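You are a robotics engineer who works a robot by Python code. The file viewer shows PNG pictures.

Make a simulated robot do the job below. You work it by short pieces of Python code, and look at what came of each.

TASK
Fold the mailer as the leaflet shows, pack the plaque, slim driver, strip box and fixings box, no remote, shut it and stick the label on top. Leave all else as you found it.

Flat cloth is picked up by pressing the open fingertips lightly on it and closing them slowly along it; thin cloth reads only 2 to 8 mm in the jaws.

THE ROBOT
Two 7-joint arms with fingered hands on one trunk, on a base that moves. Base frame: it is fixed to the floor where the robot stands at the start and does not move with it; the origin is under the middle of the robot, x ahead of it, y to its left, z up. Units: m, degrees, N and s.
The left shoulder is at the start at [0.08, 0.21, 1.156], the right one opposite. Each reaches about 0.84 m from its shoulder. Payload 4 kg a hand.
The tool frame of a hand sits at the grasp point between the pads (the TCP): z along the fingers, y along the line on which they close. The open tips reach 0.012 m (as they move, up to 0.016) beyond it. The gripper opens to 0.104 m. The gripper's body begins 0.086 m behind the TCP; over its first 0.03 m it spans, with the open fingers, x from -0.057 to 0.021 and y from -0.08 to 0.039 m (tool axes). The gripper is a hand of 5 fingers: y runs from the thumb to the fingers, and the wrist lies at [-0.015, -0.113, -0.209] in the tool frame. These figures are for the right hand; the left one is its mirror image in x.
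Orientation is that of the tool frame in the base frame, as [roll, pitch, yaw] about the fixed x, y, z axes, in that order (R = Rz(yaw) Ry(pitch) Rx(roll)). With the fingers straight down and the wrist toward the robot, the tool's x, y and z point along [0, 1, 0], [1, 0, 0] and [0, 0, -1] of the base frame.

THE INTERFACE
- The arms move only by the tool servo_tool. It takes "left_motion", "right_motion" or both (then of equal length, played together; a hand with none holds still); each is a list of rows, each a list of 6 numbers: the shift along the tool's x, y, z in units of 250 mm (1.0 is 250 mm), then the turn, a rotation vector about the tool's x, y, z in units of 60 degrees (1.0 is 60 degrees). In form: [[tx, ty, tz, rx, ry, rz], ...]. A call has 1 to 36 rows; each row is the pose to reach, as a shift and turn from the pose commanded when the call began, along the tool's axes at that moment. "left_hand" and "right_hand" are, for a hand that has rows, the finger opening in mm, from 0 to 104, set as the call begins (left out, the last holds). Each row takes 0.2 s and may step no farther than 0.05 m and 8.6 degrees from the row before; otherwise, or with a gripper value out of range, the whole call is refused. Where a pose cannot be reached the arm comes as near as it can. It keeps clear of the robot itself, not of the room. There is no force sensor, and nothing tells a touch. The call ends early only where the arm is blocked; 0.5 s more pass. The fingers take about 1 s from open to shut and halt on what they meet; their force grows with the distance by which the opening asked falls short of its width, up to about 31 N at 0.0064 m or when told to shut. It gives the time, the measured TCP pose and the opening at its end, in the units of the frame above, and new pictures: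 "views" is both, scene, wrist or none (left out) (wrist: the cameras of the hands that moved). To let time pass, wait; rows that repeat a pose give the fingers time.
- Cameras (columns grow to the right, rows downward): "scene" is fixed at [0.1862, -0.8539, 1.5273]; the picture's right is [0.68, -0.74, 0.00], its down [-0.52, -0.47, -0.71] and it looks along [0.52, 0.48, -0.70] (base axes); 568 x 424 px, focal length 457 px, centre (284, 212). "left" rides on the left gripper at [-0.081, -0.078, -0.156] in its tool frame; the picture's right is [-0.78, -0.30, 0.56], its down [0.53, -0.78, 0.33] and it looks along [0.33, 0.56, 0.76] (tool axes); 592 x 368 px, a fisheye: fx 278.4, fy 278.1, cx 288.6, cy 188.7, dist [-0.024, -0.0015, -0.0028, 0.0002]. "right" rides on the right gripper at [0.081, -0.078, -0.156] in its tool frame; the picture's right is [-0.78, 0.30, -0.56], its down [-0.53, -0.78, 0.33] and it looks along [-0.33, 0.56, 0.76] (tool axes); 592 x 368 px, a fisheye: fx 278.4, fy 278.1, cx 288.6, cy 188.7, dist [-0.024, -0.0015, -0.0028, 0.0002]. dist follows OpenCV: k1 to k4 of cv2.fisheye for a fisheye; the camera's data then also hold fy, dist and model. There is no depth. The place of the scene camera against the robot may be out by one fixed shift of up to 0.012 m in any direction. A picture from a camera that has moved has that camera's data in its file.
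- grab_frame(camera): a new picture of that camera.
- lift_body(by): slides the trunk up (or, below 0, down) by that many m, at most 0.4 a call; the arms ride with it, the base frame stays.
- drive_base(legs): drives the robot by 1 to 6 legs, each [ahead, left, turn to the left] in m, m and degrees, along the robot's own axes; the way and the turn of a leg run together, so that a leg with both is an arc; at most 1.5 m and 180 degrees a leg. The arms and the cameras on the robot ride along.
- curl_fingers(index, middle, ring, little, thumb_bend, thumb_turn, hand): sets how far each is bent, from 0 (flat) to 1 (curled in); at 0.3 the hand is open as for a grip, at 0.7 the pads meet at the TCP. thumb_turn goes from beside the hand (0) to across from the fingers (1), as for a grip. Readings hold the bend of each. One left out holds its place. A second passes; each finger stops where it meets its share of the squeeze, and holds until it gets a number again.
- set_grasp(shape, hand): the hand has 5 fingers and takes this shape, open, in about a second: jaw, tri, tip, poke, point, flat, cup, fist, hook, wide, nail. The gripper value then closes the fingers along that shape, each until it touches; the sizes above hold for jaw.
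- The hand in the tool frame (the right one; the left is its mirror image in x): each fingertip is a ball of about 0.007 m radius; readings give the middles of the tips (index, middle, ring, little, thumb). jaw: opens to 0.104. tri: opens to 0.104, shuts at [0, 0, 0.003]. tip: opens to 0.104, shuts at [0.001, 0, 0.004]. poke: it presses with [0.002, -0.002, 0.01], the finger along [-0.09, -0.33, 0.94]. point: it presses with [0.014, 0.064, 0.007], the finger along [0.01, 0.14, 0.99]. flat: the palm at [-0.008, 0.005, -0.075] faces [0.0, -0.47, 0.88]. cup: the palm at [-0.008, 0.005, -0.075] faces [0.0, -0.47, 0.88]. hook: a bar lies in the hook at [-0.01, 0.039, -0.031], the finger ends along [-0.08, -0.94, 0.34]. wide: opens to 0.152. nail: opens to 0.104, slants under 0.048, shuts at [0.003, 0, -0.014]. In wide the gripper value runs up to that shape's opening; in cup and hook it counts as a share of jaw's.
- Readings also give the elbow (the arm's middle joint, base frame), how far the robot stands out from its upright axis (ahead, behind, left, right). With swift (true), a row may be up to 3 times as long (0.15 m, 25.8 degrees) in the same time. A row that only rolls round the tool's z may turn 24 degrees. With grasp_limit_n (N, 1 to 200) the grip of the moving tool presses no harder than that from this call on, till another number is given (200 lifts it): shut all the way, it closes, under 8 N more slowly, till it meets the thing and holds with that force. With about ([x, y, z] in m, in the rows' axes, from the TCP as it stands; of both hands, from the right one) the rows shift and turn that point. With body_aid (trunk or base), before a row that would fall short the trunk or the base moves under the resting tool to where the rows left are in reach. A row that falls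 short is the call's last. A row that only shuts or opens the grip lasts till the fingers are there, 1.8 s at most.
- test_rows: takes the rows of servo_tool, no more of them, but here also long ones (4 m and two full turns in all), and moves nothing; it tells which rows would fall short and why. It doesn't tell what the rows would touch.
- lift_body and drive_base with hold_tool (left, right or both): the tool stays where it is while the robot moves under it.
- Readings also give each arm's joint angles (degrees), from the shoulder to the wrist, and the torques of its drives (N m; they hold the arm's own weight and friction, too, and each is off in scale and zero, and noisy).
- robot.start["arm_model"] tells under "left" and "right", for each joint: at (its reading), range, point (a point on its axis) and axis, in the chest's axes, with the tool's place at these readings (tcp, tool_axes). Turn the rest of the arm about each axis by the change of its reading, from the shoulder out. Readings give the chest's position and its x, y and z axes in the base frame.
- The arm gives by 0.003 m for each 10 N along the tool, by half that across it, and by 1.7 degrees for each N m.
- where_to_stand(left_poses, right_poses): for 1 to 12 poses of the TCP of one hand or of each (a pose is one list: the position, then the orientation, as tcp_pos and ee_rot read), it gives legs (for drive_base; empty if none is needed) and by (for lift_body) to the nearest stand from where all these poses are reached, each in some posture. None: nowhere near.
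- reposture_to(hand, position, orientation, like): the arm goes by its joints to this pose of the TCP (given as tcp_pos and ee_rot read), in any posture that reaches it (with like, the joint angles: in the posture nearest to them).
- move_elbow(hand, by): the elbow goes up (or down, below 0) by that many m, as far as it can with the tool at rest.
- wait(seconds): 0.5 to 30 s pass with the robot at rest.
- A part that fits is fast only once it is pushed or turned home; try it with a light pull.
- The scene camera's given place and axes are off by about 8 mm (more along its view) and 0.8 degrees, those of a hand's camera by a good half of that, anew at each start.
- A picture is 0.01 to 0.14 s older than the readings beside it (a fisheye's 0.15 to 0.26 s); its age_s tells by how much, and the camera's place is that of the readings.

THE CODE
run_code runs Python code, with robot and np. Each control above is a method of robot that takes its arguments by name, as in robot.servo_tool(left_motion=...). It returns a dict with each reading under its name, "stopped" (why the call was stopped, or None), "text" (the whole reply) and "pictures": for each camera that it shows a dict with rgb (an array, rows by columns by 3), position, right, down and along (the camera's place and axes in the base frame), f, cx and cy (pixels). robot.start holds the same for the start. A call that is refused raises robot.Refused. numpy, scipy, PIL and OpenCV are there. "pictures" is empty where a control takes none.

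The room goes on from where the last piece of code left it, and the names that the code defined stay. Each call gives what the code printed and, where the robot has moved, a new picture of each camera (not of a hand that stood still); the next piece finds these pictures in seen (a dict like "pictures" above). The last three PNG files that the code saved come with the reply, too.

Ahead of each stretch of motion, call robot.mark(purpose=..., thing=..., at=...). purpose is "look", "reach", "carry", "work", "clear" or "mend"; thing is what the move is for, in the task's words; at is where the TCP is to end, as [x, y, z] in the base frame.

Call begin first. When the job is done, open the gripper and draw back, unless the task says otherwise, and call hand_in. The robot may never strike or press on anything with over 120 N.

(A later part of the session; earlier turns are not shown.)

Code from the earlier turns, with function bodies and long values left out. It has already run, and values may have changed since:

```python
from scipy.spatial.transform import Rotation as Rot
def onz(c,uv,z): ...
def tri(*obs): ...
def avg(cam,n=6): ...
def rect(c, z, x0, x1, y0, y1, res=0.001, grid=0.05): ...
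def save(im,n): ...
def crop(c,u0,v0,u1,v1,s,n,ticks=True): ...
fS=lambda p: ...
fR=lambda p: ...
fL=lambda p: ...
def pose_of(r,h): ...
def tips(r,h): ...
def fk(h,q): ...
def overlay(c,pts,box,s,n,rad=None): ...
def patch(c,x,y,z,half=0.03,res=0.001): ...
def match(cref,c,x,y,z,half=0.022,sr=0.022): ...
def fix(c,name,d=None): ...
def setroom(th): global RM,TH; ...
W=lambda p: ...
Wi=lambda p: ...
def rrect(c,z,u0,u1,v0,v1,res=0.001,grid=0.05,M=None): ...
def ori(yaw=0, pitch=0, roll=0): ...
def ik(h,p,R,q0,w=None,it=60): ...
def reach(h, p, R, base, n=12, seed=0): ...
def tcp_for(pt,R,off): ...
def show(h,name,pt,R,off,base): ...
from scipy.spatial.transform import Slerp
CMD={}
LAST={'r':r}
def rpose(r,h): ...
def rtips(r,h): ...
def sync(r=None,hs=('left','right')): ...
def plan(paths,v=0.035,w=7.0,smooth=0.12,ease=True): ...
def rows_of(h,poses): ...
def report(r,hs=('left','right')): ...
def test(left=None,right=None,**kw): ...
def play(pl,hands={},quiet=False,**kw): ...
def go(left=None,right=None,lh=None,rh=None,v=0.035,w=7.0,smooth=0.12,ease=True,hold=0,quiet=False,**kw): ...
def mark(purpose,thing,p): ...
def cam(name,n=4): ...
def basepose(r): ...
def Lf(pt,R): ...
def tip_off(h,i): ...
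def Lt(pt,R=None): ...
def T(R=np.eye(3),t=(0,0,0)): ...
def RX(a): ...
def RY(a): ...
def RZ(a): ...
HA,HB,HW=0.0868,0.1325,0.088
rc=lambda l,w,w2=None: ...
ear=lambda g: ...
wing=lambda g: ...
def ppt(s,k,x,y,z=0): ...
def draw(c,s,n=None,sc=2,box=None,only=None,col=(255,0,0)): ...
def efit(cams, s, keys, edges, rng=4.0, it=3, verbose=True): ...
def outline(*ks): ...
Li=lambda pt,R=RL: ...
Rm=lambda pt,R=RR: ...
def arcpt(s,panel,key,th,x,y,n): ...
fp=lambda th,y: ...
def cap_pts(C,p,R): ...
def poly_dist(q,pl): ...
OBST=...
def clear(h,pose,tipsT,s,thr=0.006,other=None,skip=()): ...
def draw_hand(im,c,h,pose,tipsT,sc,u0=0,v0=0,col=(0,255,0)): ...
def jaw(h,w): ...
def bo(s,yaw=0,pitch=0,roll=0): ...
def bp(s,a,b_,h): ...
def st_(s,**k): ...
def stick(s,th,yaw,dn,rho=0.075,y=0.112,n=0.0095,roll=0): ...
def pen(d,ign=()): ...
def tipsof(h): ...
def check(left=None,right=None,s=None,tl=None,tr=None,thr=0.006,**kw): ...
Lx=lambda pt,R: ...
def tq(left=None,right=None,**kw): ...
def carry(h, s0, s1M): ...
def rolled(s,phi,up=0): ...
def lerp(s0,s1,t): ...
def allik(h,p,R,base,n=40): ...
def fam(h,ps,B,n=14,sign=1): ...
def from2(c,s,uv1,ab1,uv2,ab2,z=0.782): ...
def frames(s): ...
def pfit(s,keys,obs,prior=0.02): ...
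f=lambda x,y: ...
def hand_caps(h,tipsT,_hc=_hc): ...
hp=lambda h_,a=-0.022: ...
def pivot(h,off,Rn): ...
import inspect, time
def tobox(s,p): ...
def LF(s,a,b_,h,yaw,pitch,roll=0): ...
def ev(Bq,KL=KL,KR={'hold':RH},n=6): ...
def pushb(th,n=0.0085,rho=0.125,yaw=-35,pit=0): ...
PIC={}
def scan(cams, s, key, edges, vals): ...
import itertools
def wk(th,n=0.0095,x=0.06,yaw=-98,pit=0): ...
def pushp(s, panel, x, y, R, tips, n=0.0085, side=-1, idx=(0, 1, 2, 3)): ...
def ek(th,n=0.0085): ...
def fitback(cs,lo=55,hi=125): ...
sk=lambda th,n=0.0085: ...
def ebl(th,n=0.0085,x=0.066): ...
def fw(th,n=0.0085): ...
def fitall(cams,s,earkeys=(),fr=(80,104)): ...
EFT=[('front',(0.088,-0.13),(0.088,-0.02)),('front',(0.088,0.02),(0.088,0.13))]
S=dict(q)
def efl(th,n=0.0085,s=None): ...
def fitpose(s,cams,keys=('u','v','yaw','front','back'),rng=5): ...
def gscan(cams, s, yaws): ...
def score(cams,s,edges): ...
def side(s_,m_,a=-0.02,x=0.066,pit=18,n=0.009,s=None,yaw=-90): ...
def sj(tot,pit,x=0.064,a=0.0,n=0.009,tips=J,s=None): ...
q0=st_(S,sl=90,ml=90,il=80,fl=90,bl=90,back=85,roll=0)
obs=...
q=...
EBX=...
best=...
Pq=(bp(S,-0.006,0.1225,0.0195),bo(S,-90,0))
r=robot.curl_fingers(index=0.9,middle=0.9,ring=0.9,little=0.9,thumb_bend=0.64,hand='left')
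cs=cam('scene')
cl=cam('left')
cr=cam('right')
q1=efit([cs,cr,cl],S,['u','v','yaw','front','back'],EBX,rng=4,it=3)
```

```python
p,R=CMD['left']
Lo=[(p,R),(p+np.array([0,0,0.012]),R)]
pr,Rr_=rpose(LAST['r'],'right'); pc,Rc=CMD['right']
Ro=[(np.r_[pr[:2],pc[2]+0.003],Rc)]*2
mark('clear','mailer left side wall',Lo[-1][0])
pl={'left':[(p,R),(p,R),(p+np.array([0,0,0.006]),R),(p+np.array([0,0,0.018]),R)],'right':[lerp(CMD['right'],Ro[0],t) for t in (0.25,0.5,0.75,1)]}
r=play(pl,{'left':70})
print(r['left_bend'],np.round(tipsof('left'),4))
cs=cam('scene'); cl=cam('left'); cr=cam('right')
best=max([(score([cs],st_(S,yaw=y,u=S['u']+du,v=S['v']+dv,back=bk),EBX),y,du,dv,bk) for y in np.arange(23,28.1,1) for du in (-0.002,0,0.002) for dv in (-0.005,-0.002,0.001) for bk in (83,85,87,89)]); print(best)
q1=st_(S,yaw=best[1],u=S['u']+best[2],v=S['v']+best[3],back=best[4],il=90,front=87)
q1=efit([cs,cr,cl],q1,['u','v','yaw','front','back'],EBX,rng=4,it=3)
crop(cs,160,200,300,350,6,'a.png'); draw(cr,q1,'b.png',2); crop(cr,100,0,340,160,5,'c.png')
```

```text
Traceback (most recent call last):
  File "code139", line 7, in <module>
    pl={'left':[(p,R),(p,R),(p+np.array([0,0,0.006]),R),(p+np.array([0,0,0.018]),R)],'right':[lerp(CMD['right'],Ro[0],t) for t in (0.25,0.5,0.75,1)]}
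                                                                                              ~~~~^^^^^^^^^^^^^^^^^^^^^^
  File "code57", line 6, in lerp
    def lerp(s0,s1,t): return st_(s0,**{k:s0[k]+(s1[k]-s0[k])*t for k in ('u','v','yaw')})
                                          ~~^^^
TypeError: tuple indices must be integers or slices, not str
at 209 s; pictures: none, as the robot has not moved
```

```python
def mix(A,B_,t): return (A[0]+(B_[0]-A[0])*t,Slerp([0,1],Rot.from_matrix([A[1],B_[1]]))(t).as_matrix())
pl={'left':[(p,R),(p,R),(p+np.array([0,0,0.006]),R),(p+np.array([0,0,0.018]),R)],'right':[mix(CMD['right'],Ro[0],t) for t in (0.25,0.5,0.75,1)]}
r=play(pl,{'left':70})
print(r['left_bend'],np.round(tipsof('left'),4))
cs=cam('scene'); cl=cam('left'); cr=cam('right')
best=max([(score([cs],st_(S,yaw=y,u=S['u']+du,v=S['v']+dv,back=bk),EBX),y,du,dv,bk) for y in np.arange(23,28.1,1) for du in (-0.002,0,0.002) for dv in (-0.005,-0.002,0.001) for bk in (83,85,87,89)]); print(best)
q1=st_(S,yaw=best[1],u=S['u']+best[2],v=S['v']+best[3],back=best[4],il=90,front=87)
q1=efit([cs,cr,cl],q1,['u','v','yaw','front','back'],EBX,rng=4,it=3)
crop(cs,160,200,300,350,6,'a.png'); draw(cr,q1,'b.png',2); crop(cr,100,0,340,160,5,'c.png')
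```

```text
t 210.6 stopped: None
  left tcp [ 0.5938 -0.229   0.8196] err mm [-0.4  2.5  0.1] rot [ 0.3 -0.1 -0. ] w 0.0671 elb [0.29 0.02 1.02] q [-57.2, 16.7, 40.0, 75.2, 12.9, -58.8, -42.2] tq [0.53, 6.66, -1.39, 4.12, 0.52, 0.53, -0.03]
  right tcp [ 0.577  -0.3891  0.8291] err mm [1.2 2.4 7.1] rot [ 0.1 -0.6  0.4] w 0.0 elb [ 0.32 -0.59  1.26] q [53.4, 76.4, -139.0, 84.5, 33.2, -2.2, 43.8] tq [1.27, 7.54, -0.48, 0.18, 0.06, -0.84, 0.06]
[0.44, 0.43, 0.48, 0.45, 0.46, 0.99] [[-0.0078  0.0408  0.004 ]
 [ 0.0108  0.0426  0.004 ]
 [ 0.0296  0.0354  0.0003]
 [ 0.0421  0.0425 -0.0125]
 [-0.0001 -0.0426  0.0029]]
(np.float64(7.904911145456984), np.float64(27.0), -0.002, 0.001, 85)
{'u': 0.6514, 'v': -0.3371, 'yaw': 26.7623, 'front': 85.9674, 'back': 85.4278} n 556 med 0.62
at 211 s; pictures: scene, right, left, a.png, b.png, c.png
```

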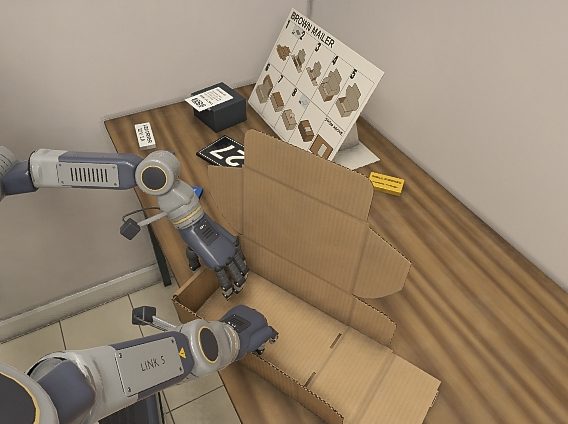

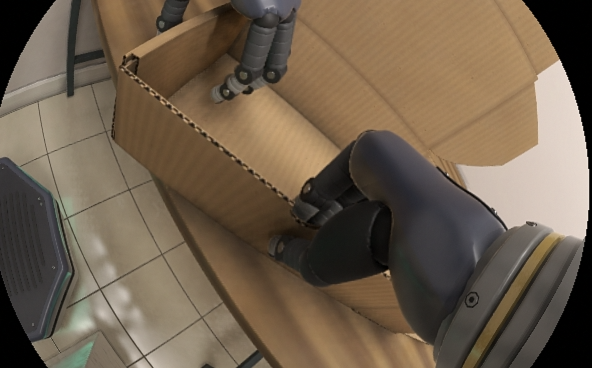

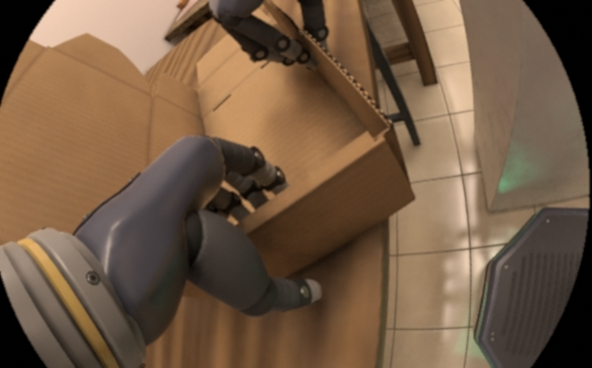

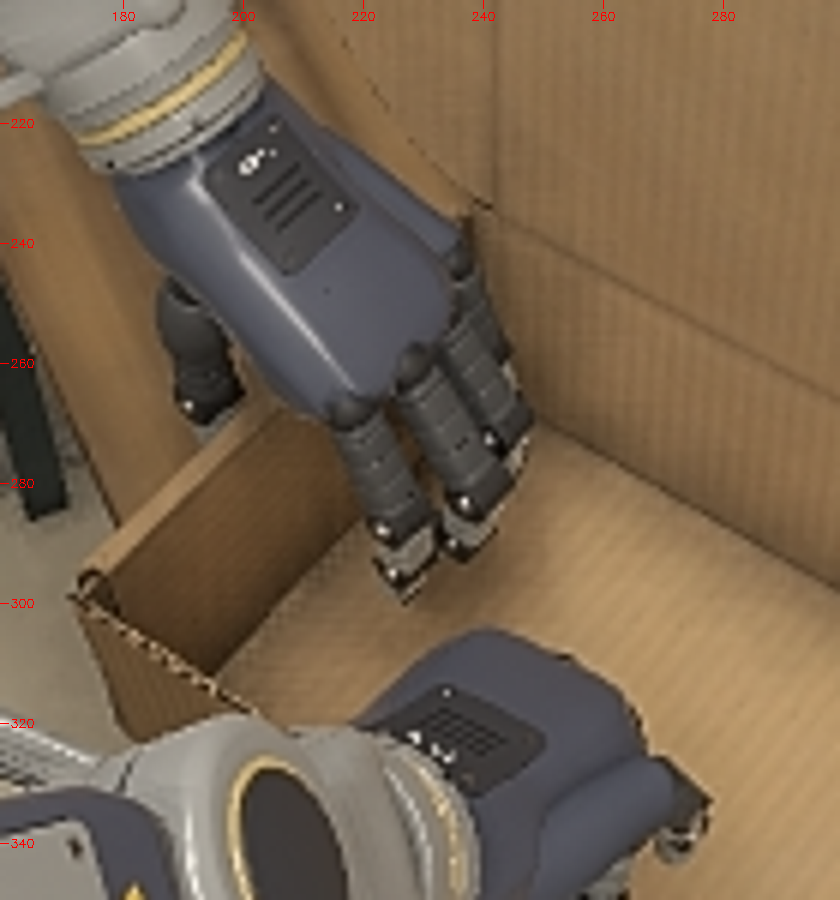

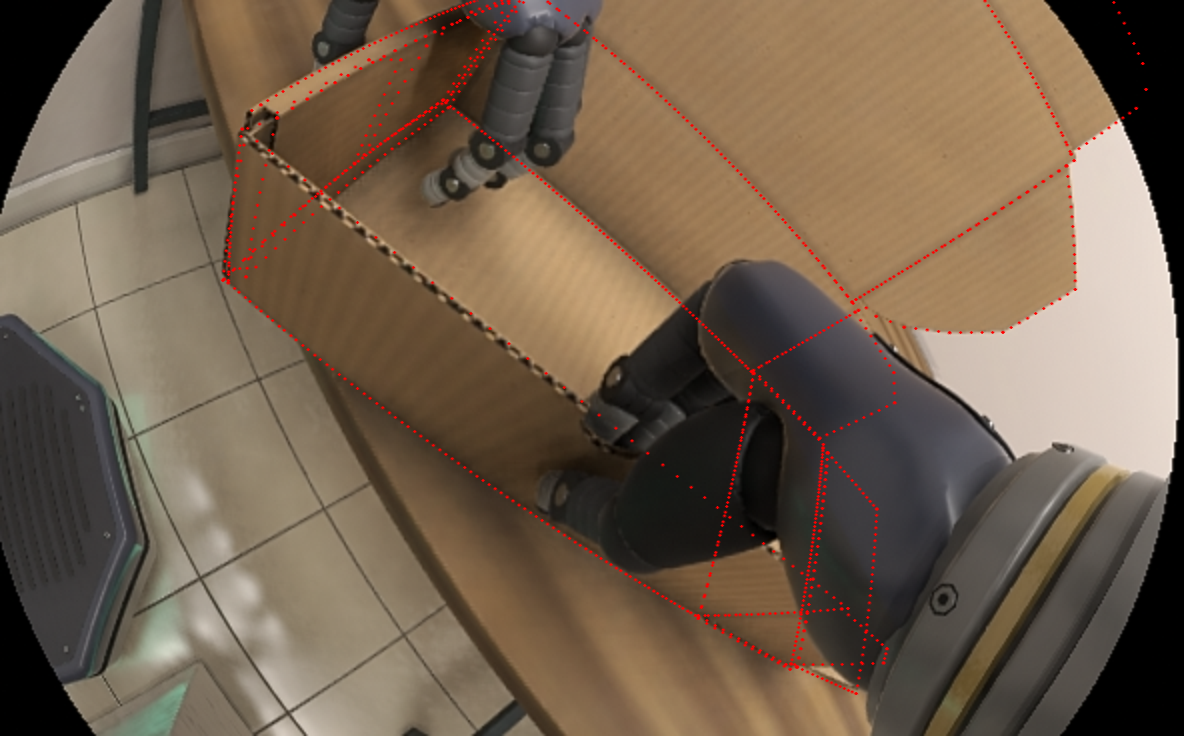

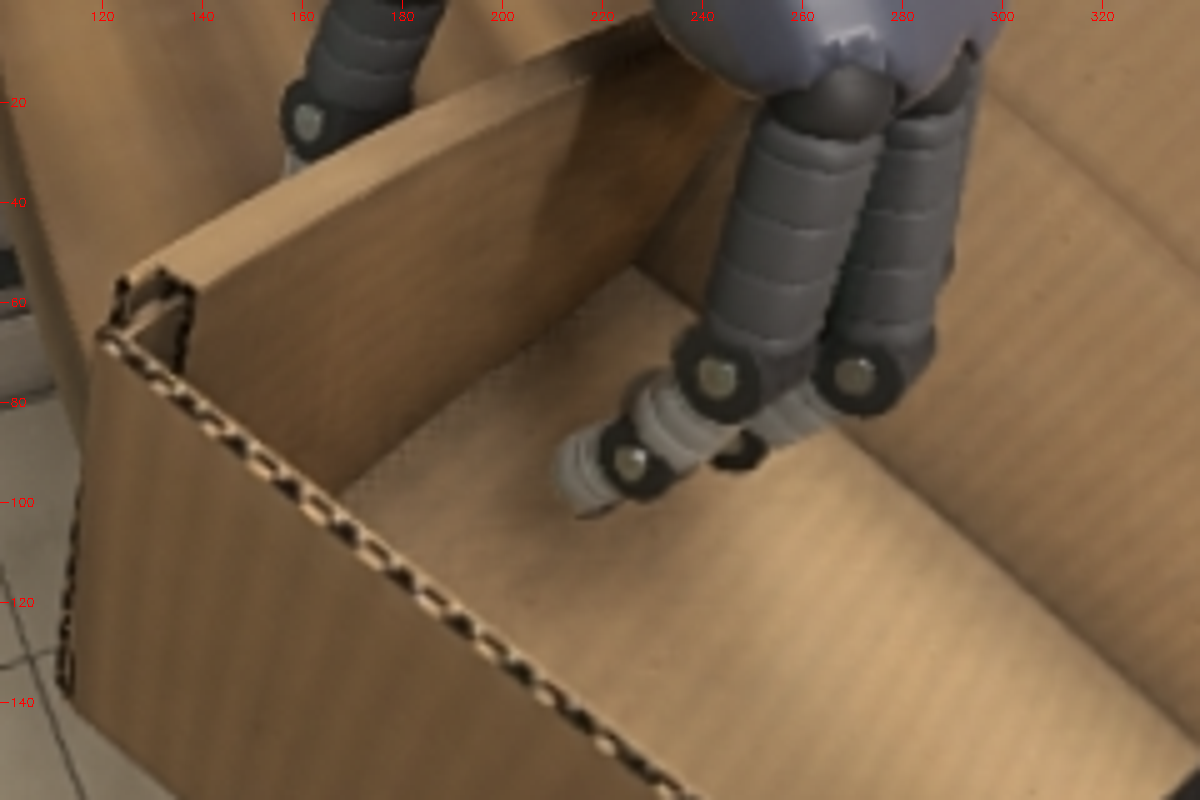

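```python
S.update({k:q1[k] for k in ('u','v','yaw','front','back')}); S.update(il=90,ml=90,sl=90,fl=90,bl=90,roll=0)
TRf=np.array([[0.0108,0.0957,-0.0251],[-0.0106,0.1057,-0.0192],[-0.033,0.0975,-0.0225],[-0.0542,0.0715,-0.0305],[0.0405,0.0433,-0.0507]])
JR=np.array(jaw('right',104))
def RF(s,a,b_,h,yaw,pitch,roll=0): R=bo(s,yaw,pitch,roll); return (tcp_for(bp(s,a,b_,h),R,TRf[1]),R)
def ebr(s,th,n=0.0085,x=0.066,tips=None): 
    yaw=np.interp(th,[0,45,90,132],[104,102,92,70]); h=np.interp(th,[0,50,100,132],[0.022,0.024,0.044,0.048]); pit=np.interp(th,[0,60,132],[-12,-12,-18])
    return pushp(st_(s,br=th),'br',x,h,bo(s,yaw,pit),TRf if tips is None else tips,n)
def efr(s,th,n=0.0085,tips=None): 
    yaw=np.interp(th,[0,45,90,132],[64,70,84,88]); h=np.interp(th,[0,45,90,132],[0.024,0.026,0.052,0.062]); roll=np.interp(th,[0,30,80,115],[15,12,-6,-22])
    return pushp(st_(s,fr=th),'fr',np.interp(th,[60,100],[0.066,0.058]),-h,bo(s,yaw,np.interp(th,[60,120],[-10,-16]),roll),TRf if tips is None else tips,n)
def sider(s,s_,m_,a=-0.02,x=0.06,pit=18,n=0.009,yaw=90):
    s2=st_(s,sr=s_,mr=m_,ir=m_); R=bo(s2,yaw,pit); return (tcp_for(ppt(s2,'ir',x,a,-n),R,TRf[1]),R)
def keysR(s):
    return {'br0':ebr(s,0,0.02),'br130':ebr(s,130),'fr0':efr(s,0,0.02),'fr130':efr(s,130),'pre':RF(s,-0.04,-0.335,0.010,90,2),'und':RF(s,-0.04,-0.29,0.010,90,2),'vert':sider(s,90,13,pit=12),'sq':(bp(s,-0.006,-0.1225,0.0195),bo(s,90,0))}
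def keysL(s): return {'pin':(bp(s,-0.088,0.012,0.048),bo(s,0,0)),'pinup':(bp(s,-0.088,0.012,0.09),bo(s,0,0))}
def cabd(h,P,tips):
    Pp,Rr,N=cap_pts(hand_caps(h,tips),*P); lo,hi=OBST['cab']; return (np.linalg.norm(np.maximum(np.maximum(np.array(lo)-Pp,Pp-np.array(hi)),0),axis=1)-Rr).min()
t0=time.time()
for (uc,vc,ps) in ((0.70,-0.20,-15),(0.70,-0.20,-28),(0.71,-0.22,-40),(0.70,-0.24,-28)):
    s=st_(S,u=uc,v=vc,yaw=ps); KR=keysR(s)
    print((uc,vc,ps),'cab',{k:round(cabd('right',P,TRf)*1000) for k,P in KR.items() if k in('fr0','pre','und')})
    for Bq in [(0.16,-0.102,-10,1.31),(0.22,-0.12,-10,1.26),(0.25,-0.14,0,1.26),(0.2,-0.11,-20,1.26)]:
        print('   ',Bq,ev(Bq,keysL(s),KR,n=3))
print(time.time()-t0)
```

```text
(0.7, -0.2, -15) cab {'fr0': 44, 'pre': 53, 'und': 64}
    (0.16, -0.102, -10, 1.31) {'pin': 56, 'pinup': 49, 'br0': -1, 'br130': 42, 'fr0': 23, 'fr130': 48, 'pre': -1, 'und': 1, 'vert': 29, 'sq': 38}
    (0.22, -0.12, -10, 1.26) {'pin': 45, 'pinup': 37, 'br0': -1, 'br130': 29, 'fr0': 6, 'fr130': 31, 'pre': 21, 'und': 22, 'vert': 20, 'sq': 41}
    (0.25, -0.14, 0, 1.26) {'pin': 45, 'pinup': 37, 'br0': 31, 'br130': 21, 'fr0': 3, 'fr130': 26, 'pre': 13, 'und': 13, 'vert': 8, 'sq': 32}
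    (0.2, -0.11, -20, 1.26) {'pin': 42, 'pinup': 36, 'br0': -1, 'br130': 36, 'fr0': 16, 'fr130': 44, 'pre': 17, 'und': 28, 'vert': 26, 'sq': 45}
(0.7, -0.2, -28) cab {'fr0': 31, 'pre': -23, 'und': -23}
    (0.16, -0.102, -10, 1.31) {'pin': 60, 'pinup': 52, 'br0': -1, 'br130': 40, 'fr0': 24, 'fr130': 45, 'pre': 29, 'und': 31, 'vert': 32, 'sq': 55}
    (0.22, -0.12, -10, 1.26) {'pin': 43, 'pinup': 37, 'br0': 34, 'br130': 27, 'fr0': 15, 'fr130': 33, 'pre': 13, 'und': 14, 'vert': 18, 'sq': 44}
    (0.25, -0.14, 0, 1.26) {'pin': 43, 'pinup': 37, 'br0': 28, 'br130': 17, 'fr0': 16, 'fr130': 23, 'pre': 1, 'und': 2, 'vert': 2, 'sq': 29}
    (0.2, -0.11, -20, 1.26) {'pin': 40, 'pinup': 34, 'br0': 1, 'br130': 34, 'fr0': 16, 'fr130': 39, 'pre': 22, 'und': 24, 'vert': 30, 'sq': 51}
(0.71, -0.22, -40) cab {'fr0': 41, 'pre': -37, 'und': -27}
    (0.16, -0.102, -10, 1.31) {'pin': 59, 'pinup': 51, 'br0': 23, 'br130': 39, 'fr0': 33, 'fr130': 46, 'pre': 19, 'und': 23, 'vert': 32, 'sq': 60}
    (0.22, -0.12, -10, 1.26) {'pin': 47, 'pinup': 41, 'br0': 33, 'br130': 25, 'fr0': 25, 'fr130': 29, 'pre': 4, 'und': 7, 'vert': 14, 'sq': 44}
    (0.25, -0.14, 0, 1.26) {'pin': 48, 'pinup': 41, 'br0': 25, 'br130': 20, 'fr0': 14, 'fr130': 20, 'pre': -1, 'und': 0, 'vert': 4, 'sq': 32}
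    (0.2, -0.11, -20, 1.26) {'pin': 44, 'pinup': 38, 'br0': 39, 'br130': 32, 'fr0': 26, 'fr130': 37, 'pre': 13, 'und': 15, 'vert': 30, 'sq': 54}
(0.7, -0.24, -28) cab {'fr0': 24, 'pre': -23, 'und': -23}
    (0.16, -0.102, -10, 1.31) {'pin': 58, 'pinup': 53, 'br0': -1, 'br130': 40, 'fr0': 21, 'fr130': 44, 'pre': 29, 'und': 31, 'vert': 30, 'sq': 52}
    (0.22, -0.12, -10, 1.26) {'pin': 48, 'pinup': 41, 'br0': 28, 'br130': 26, 'fr0': 10, 'fr130': 31, 'pre': 15, 'und': 16, 'vert': 16, 'sq': 41}
    (0.25, -0.14, 0, 1.26) {'pin': 48, 'pinup': 41, 'br0': 28, 'br130': 16, 'fr0': 9, 'fr130': 24, 'pre': 4, 'und': 3, 'vert': 1, 'sq': 26}
    (0.2, -0.11, -20, 1.26) {'pin': 44, 'pinup': 39, 'br0': -1, 'br130': 33, 'fr0': 13, 'fr130': 39, 'pre': 23, 'und': 25, 'vert': 27, 'sq': 48}
3.080320119857788
at 211 s; pictures: none, as the robot has not moved
```

```python
res=[]; t0=time.time()
for uc,vc,ps in itertools.product((0.70,0.73,0.76),(-0.20,),(-18,-24,-30)):
    s=st_(S,u=uc,v=vc,yaw=ps); KR=keysR(s); KL_=keysL(s)
    cb=min(cabd('right',KR[k],TRf) for k in ('fr0','pre','und'))
    if cb<0.02: continue
    for du,vb,hd,z in itertools.product((0.46,0.49,0.52),(-0.12,),(-10,-18),(1.31,1.27)):
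        Bq=(uc-du,vb,hd,z); o=ev(Bq,{'pin':KL_['pin']},{k:KR[k] for k in ('br0','fr0','pre','vert','br130')},n=2)
        res.append((min(o.values()),round(cb*1000),(uc,vc,ps),np.round(Bq,3).tolist(),o))
res.sort(key=lambda t:-t[0])
for x in res[:14]: print(x)
print(time.time()-t0)
```

```text
(18, 41, (0.76, -0.2, -24), [0.3, -0.12, -10.0, 1.31], {'pin': 49, 'br0': 22, 'fr0': 18, 'pre': 21, 'vert': 19, 'br130': 33})
(13, 41, (0.76, -0.2, -24), [0.27, -0.12, -10.0, 1.27], {'pin': 46, 'br0': 19, 'fr0': 13, 'pre': 19, 'vert': 22, 'br130': 30})
(12, 41, (0.76, -0.2, -24), [0.3, -0.12, -18.0, 1.27], {'pin': 37, 'br0': 19, 'fr0': 12, 'pre': 20, 'vert': 23, 'br130': 31})
(11, 41, (0.76, -0.2, -24), [0.3, -0.12, -10.0, 1.27], {'pin': 42, 'br0': 33, 'fr0': 11, 'pre': 15, 'vert': 16, 'br130': 27})
(7, 28, (0.7, -0.2, -18), [0.24, -0.12, -10.0, 1.27], {'pin': 43, 'br0': 13, 'fr0': 7, 'pre': 19, 'vert': 17, 'br130': 28})
(7, 58, (0.73, -0.2, -18), [0.27, -0.12, -10.0, 1.27], {'pin': 43, 'br0': 13, 'fr0': 7, 'pre': 19, 'vert': 17, 'br130': 28})
(7, 85, (0.76, -0.2, -18), [0.3, -0.12, -10.0, 1.27], {'pin': 43, 'br0': 13, 'fr0': 7, 'pre': 19, 'vert': 17, 'br130': 28})
(-1, 28, (0.7, -0.2, -18), [0.24, -0.12, -10.0, 1.31], {'pin': 50, 'br0': -1, 'fr0': 14, 'pre': 25, 'vert': 21, 'br130': 34})
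(-1, 28, (0.7, -0.2, -18), [0.24, -0.12, -18.0, 1.31], {'pin': 45, 'br0': -1, 'fr0': 16, 'pre': 28, 'vert': 27, 'br130': 38})
(-1, 28, (0.7, -0.2, -18), [0.24, -0.12, -18.0, 1.27], {'pin': 38, 'br0': -1, 'fr0': 9, 'pre': 23, 'vert': 23, 'br130': 32})
(-1, 28, (0.7, -0.2, -18), [0.21, -0.12, -10.0, 1.31], {'pin': 53, 'br0': -1, 'fr0': 16, 'pre': 28, 'vert': 25, 'br130': 37})
(-1, 28, (0.7, -0.2, -18), [0.21, -0.12, -10.0, 1.27], {'pin': 47, 'br0': -1, 'fr0': 9, 'pre': 22, 'vert': 22, 'br130': 31})
(-1, 28, (0.7, -0.2, -18), [0.21, -0.12, -18.0, 1.31], {'pin': 48, 'br0': -1, 'fr0': 18, 'pre': 24, 'vert': 31, 'br130': 41})
(-1, 28, (0.7, -0.2, -18), [0.21, -0.12, -18.0, 1.27], {'pin': 42, 'br0': -1, 'fr0': 12, 'pre': 25, 'vert': 27, 'br130': 35})
4.506035566329956
at 211 s; pictures: none, as the robot has not moved
```

```python
ST=st_(S,u=0.76,v=-0.19,yaw=-24)
print(ev((0.305,-0.105,-10,1.31),keysL(ST),keysR(ST),n=3))
Lw=[(bp(S,-0.006,0.125,0.112),bo(S,-88,0)),(np.array([0.52,0.05,0.905]),ori(-40,0))]
pr,Rr_=rpose(LAST['r'],'right'); Rw=[(pr+np.array([0,0,0.001]),Rr_)]*2
check(Lw,Rw,S)
```

```text
{'pin': 49, 'pinup': 42, 'br0': 23, 'br130': 32, 'fr0': 18, 'fr130': 39, 'pre': 21, 'und': 20, 'vert': 18, 'sq': 47}
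left 12 {}
right 12 {'t0-front': (-7, 0), 't1-front': (-8, 0), 't2-front': (-7, 0), 'tt-front': (-2, 2)}
12 rows: every row is in reach
left fingertips at the last pose, as now bent (base frame): [[0.524, -0.161, 0.902], [0.54, -0.153, 0.902], [0.552, -0.139, 0.906], [0.567, -0.138, 0.919], [0.487, -0.086, 0.903]]
right fingertips at the last pose, as now bent (base frame): [[0.42, -0.549, 0.827], [0.423, -0.567, 0.828], [0.425, -0.583, 0.831], [0.464, -0.588, 0.845], [0.409, -0.556, 0.827]]
at 211 s; pictures: scene
```

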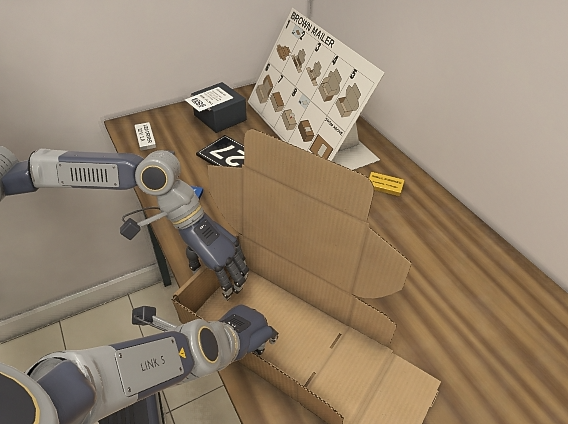

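```python
mark('clear','mailer left side wall',Lw[-1][0])
r=go(Lw,Rw,v=0.035)
mark('carry','mailer',CMD['right'][0]+np.array([0.143,0,0]))
r=robot.drive_base(legs=[[0.1414,0.022,0]]); LAST['r']=r; sync(r); report(r); B=basepose(r); print(np.round(B,3))
cs=cam('scene'); cr=cam('right'); cl=cam('left')
PIN=np.array([-0.089,-0.012])
ES3=[('front',(0,-0.05),(0,0.13)),('back',(0,-0.13),(0,0.1)),('ir',(0,0.084),(0.087,0.081)),('ir',(0,-0.084),(0.087,-0.081)),('sl',(0.0895,-0.08),(0.0895,0.08))]
q=gscan([cs],S,np.arange(8,40,0.5)); q=fitpose(q,[cs,cr])
draw(cs,q,'a.png',2); draw(cr,q,'c.png',2)
```

```text
t 213.7 stopped: None
  left tcp [0.5215 0.051  0.9061] err mm [1.5 1.  1.1] rot [-0.2  0.1 -0.1] w 0.0709 elb [0.16 0.24 1.08] q [-46.8, -35.4, 46.5, 120.6, 40.3, -60.1, -25.7] tq [-0.09, -1.61, 1.25, 3.72, 0.25, 0.58, -0.05]
  right tcp [ 0.5775 -0.3887  0.8313] err mm [0.5 0.4 1.2] rot [-0.   0.2 -0. ] w 0.0 elb [ 0.33 -0.59  1.26] q [53.4, 76.7, -139.0, 85.0, 33.3, -2.5, 43.9] tq [0.99, 10.66, 3.67, 1.46, -0.05, 0.54, 0.04]
t 215.5 stopped: None
  left tcp [0.6657 0.0474 0.9042] err mm [0. 0. 0.] rot [0. 0. 0.] w 0.0709 elb [0.31 0.23 1.08] q [-47.0, -35.1, 46.6, 120.5, 39.8, -60.4, -25.6] tq [1.1, -2.43, 0.65, 4.19, 0.39, 0.7, -0.01]
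  right tcp [ 0.7224 -0.3907  0.8307] err mm [0. 0. 0.] rot [0. 0. 0.] w 0.0 elb [ 0.47 -0.6   1.26] q [53.5, 76.6, -138.9, 84.9, 33.2, -2.4, 43.8] tq [1.15, 10.4, 3.84, 1.67, -0.1, 0.51, -0.01]
[ 0.307 -0.108 -9.951  1.312]
{'u': 0.7982, 'v': -0.3471, 'yaw': 21.8139, 'front': 87.8744, 'back': 84.1313} n 484 med 0.46
at 216 s; pictures: scene, right, left, a.png, c.png
```

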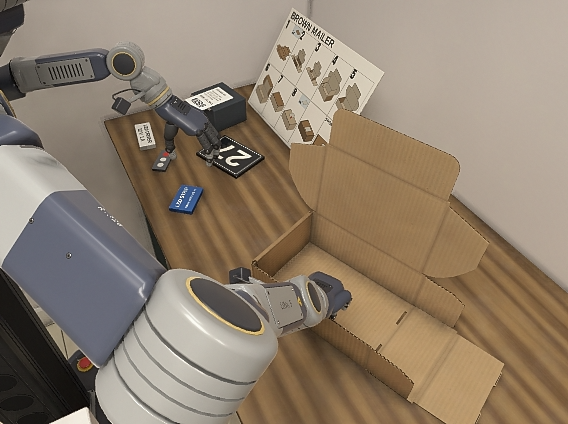

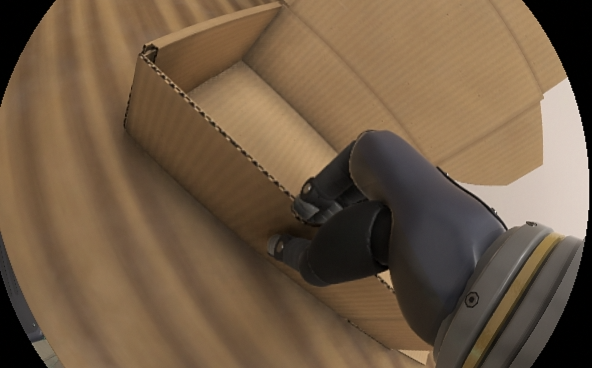

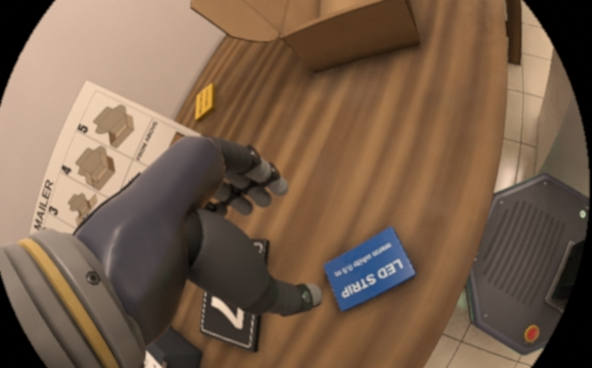

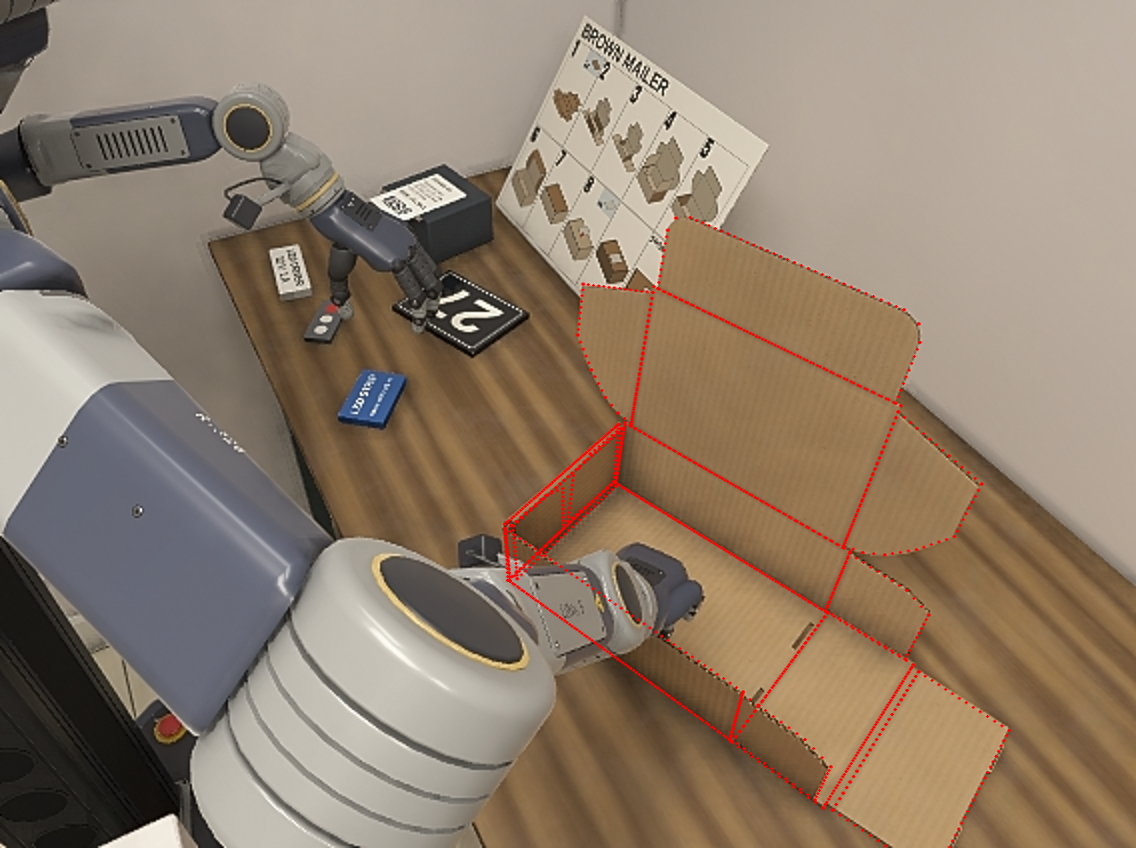

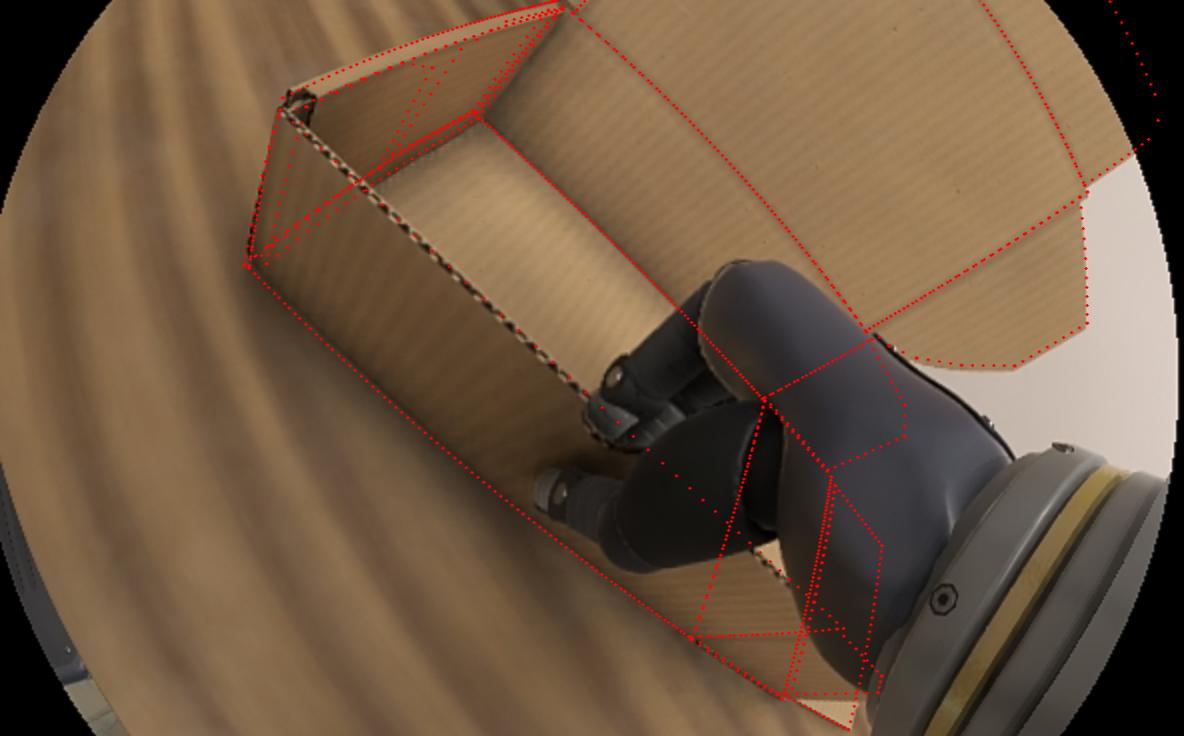

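```python
PIC['l3']=cl; PIC['s3']=cs
S.update({k:q[k] for k in ('u','v','yaw','front','back')}); print(tobox(S,CMD['right'][0]))
ST=st_(S,u=0.76,v=-0.19,yaw=-24)
Rt=[(bp(ST,-0.0868,-0.012,0.050),bo(ST,2,0))]
check(None,Rt,None)
```

```text
[-0.0865 -0.0124  0.0487]
right 9 {}
9 rows: every row is in reach
right fingertips at the last pose, as now bent (base frame): [[0.589, -0.375, 0.828], [0.576, -0.387, 0.829], [0.564, -0.397, 0.833], [0.584, -0.434, 0.844], [0.577, -0.37, 0.829]]
at 216 s; pictures: scene
```

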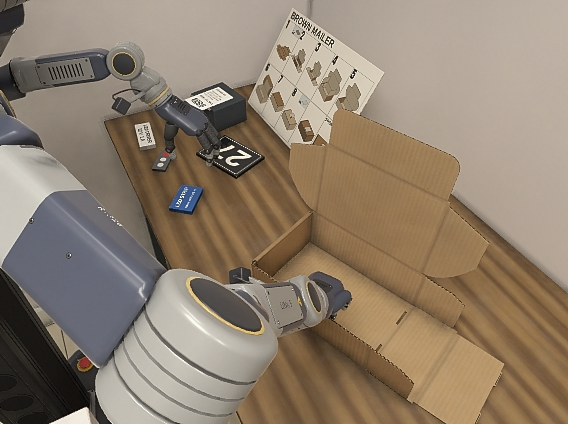

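```python
mark('carry','mailer',Rt[-1][0])
r=go(None,Rt,v=0.022,w=4.5)
cs=cam('scene'); cr=cam('right'); cl=cam('left')
PIN=np.array([-0.0865,-0.0124])
q=gscan([cs,cr,cl],S,np.arange(-36,-10,0.5)); q=fitpose(q,[cs,cr,cl])
draw(cs,q,'a.png',2); draw(cl,q,'b.png',2); draw(cr,q,'c.png',2)
```

```text
t 219.3 stopped: None
  left tcp [0.6655 0.049  0.9042] err mm [-0.2  1.5  0. ] rot [-0.2 -0.1  0. ] w 0.0709 elb [0.31 0.23 1.07] q [-47.0, -35.0, 46.6, 120.5, 39.8, -60.4, -25.6] tq [0.4, -2.1, 0.82, 3.94, 0.33, 0.64, -0.06]
  right tcp [ 0.6738 -0.1647  0.8316] err mm [-2.   1.  -0.4] rot [-0.5 -0.4  0.2] w 0.0 elb [ 0.31 -0.3   1.02] q [52.2, -9.0, -95.1, 90.1, -41.0, -70.2, 60.1] tq [0.06, -1.42, -0.91, 5.66, -0.54, 0.25, 0.09]
{'u': 0.7552, 'v': -0.2005, 'yaw': -32.3067, 'front': 88.1951, 'back': 84.3979} n 645 med 0.71
at 219 s; pictures: scene, right, a.png, b.png, c.png
```

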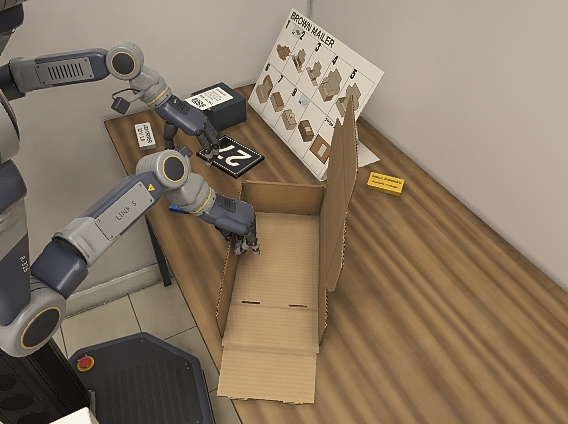

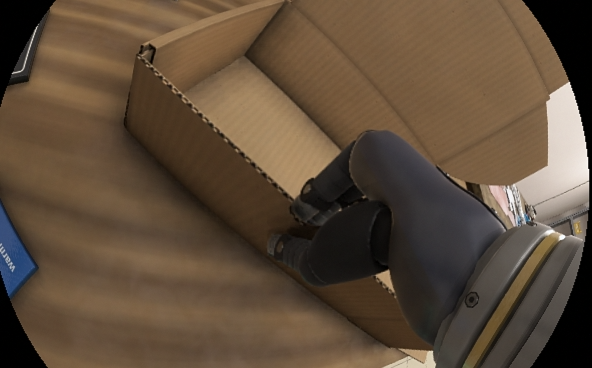

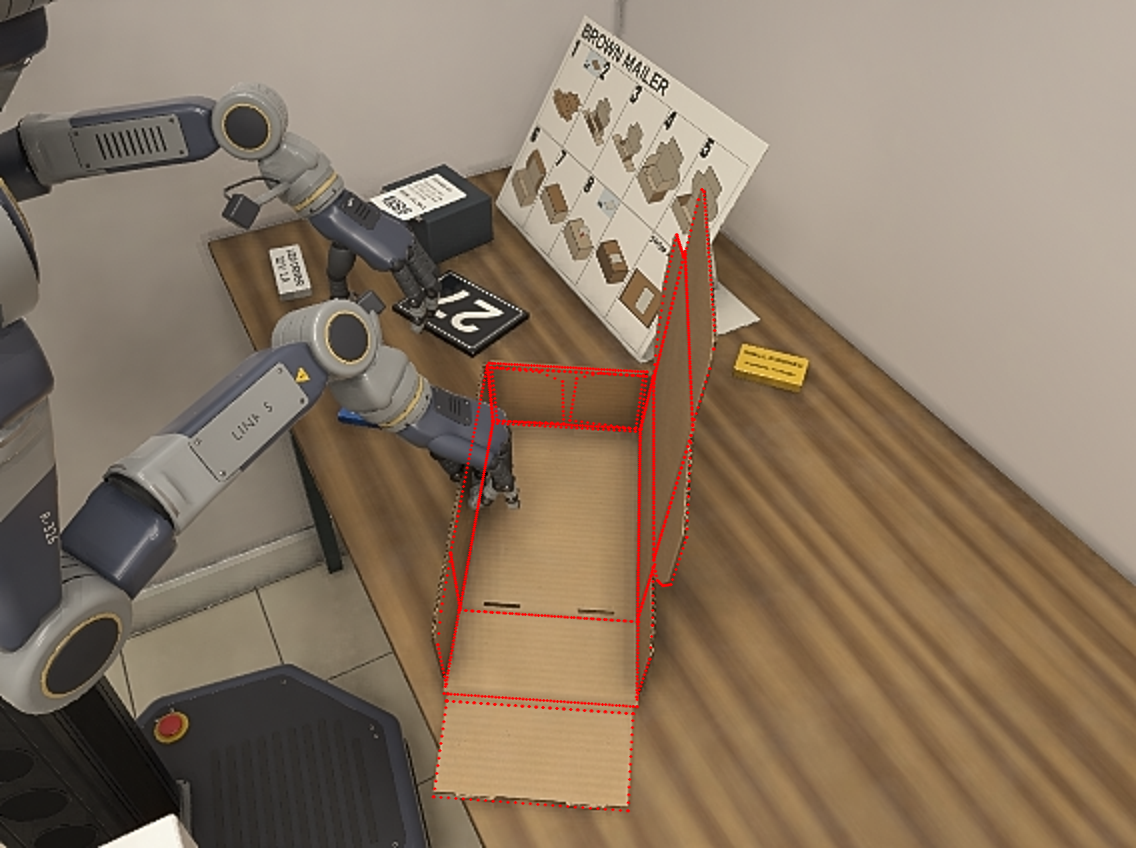

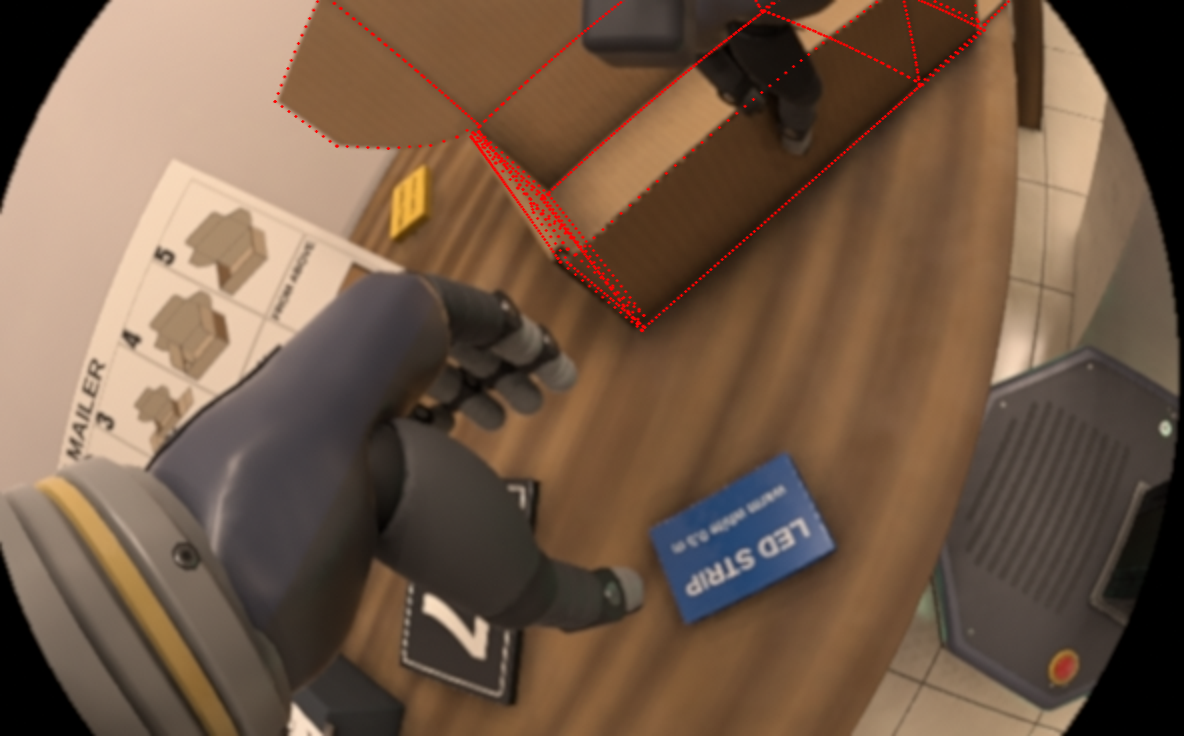

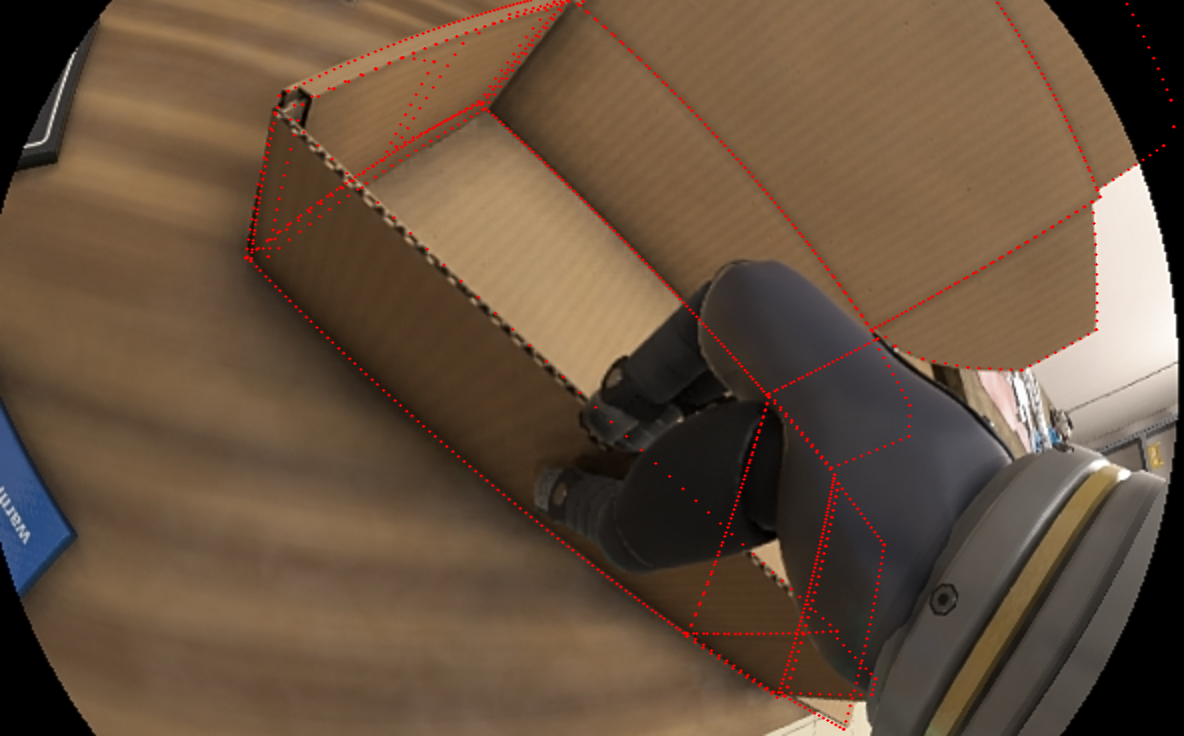

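```python
S.update({k:q[k] for k in ('u','v','yaw','front','back')})
for ps in (-32.3,-28,-24):
    s=st_(S,yaw=ps); d=bp(S,*PIN,0)-bp(s,*PIN,0); s.update(u=s['u']+d[0],v=s['v']+d[1]); KR=keysR(s)
    KR['pre100']=RF(s,-0.04,-0.335,0.010,100,2); KR['und100']=RF(s,-0.04,-0.29,0.010,100,2)
    print(ps,round(s['u'],3),round(s['v'],3),'cab',{k:round(cabd('right',P,TRf)*1000) for k,P in KR.items() if k in('fr0','pre','und','pre100')},ev(B,keysL(s),KR,n=3))
```

```text
-32.3 0.755 -0.2 cab {'fr0': 66, 'pre': -22, 'und': 2, 'pre100': 1} {'pin': 49, 'pinup': 42, 'br0': 38, 'br130': 28, 'fr0': 25, 'fr130': 35, 'pre': 12, 'und': 13, 'vert': 12, 'sq': 42, 'pre100': 12, 'und100': 13}
-28 0.758 -0.194 cab {'fr0': 77, 'pre': 10, 'und': 31, 'pre100': 35} {'pin': 49, 'pinup': 41, 'br0': 35, 'br130': 31, 'fr0': 22, 'fr130': 37, 'pre': 15, 'und': 16, 'vert': 14, 'sq': 43, 'pre100': 18, 'und100': 19}
-24 0.76 -0.189 cab {'fr0': 92, 'pre': 41, 'und': 59, 'pre100': 68} {'pin': 49, 'pinup': 41, 'br0': 25, 'br130': 32, 'fr0': 19, 'fr130': 40, 'pre': 21, 'und': 19, 'vert': 17, 'sq': 47, 'pre100': 21, 'und100': 22}
at 219 s; pictures: none, as the robot has not moved
```

```python
p,R=CMD['right']
Rw=[(p+np.array([0,0,0.004]),R),(p+np.array([0,0,0.068]),R),(bp(S,-0.07,-0.16,0.135),bo(S,40,-4)),RF(S,0.03,-0.265,0.10,85,-12),RF(S,0.06,-0.262,0.095,92,-12)]
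Lyaw=-35.0
Lw=[CMD['left'],CMD['left'],(bp(S,-0.105,0.13,0.125),ori(Lyaw-2,0)),(bp(S,-0.088,0.014,0.115),ori(Lyaw,0)),(bp(S,-0.0875,0.012,0.048),ori(Lyaw,0))]
check(Lw,Rw,S,tl=jaw('left',64),tr=jaw('right',64),thr=0.01)
```

```text
left 16 {}
right 16 {}
16 rows: every row is in reach
left fingertips at the last pose, as now bent (base frame): [[0.621, -0.398, 0.828], [0.635, -0.388, 0.828], [0.649, -0.379, 0.832], [0.662, -0.371, 0.845], [0.576, -0.326, 0.829]]
right fingertips at the last pose, as now bent (base frame): [[0.388, -0.702, 0.875], [0.398, -0.717, 0.877], [0.407, -0.729, 0.881], [0.448, -0.714, 0.884], [0.382, -0.713, 0.879]]
at 219 s; pictures: scene
```

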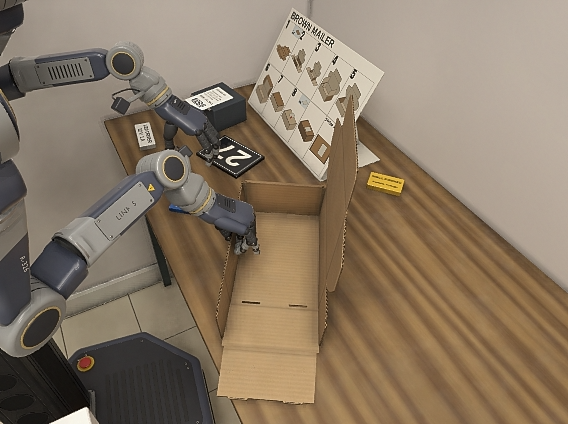

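```python
mark('reach','mailer front wall and back-right ear',Lw[-1][0])
r=go(Lw,Rw,lh=64,rh=64,v=0.035)
r=robot.set_grasp(shape='flat',hand='right'); LAST['r']=r; print(r['right_bend'],np.round(tipsof('right'),4))
cs=cam('scene'); cr=cam('right'); cl=cam('left')
q=fitpose(S,[cs,cr,cl])
draw(cs,q,'a.png',2); draw(cl,q,'b.png',2); draw(cr,q,'c.png',2)
```

```text
t 223.9 stopped: None
  left tcp [ 0.6871 -0.1441  0.8306] err mm [-0.6 -0.5  0.6] rot [ 0.1  0.1 -0.2] w 0.0652 elb [0.39 0.15 1.02] q [-63.8, -9.5, 29.1, 98.7, -2.7, -53.9, 12.2] tq [0.47, 2.17, -0.26, 4.45, -0.23, 0.67, -0.06]
  right tcp [ 0.6007 -0.541   0.8799] err mm [-1.8  0.3 -0.3] rot [ 0.1 -0.4 -0.1] w 0.0656 elb [ 0.4  -0.38  1.02] q [36.5, 18.1, 5.2, 85.1, 23.6, -110.6, -104.0] tq [0.0, 8.36, -0.29, 5.18, 0.59, -0.24, 0.08]
[0.03, 0.04, 0.04, 0.05, 0.33, 0.11] [[ 0.0119  0.0929 -0.0205]
 [-0.01    0.101  -0.0138]
 [-0.032   0.0941 -0.0199]
 [-0.0527  0.0717 -0.0318]
 [ 0.0452  0.053  -0.0456]]
{'u': 0.7431, 'v': -0.1984, 'yaw': -29.7513, 'front': 92.1104, 'back': 81.7067} n 381 med 0.81
at 225 s; pictures: scene, right, left, a.png, b.png, c.png
```

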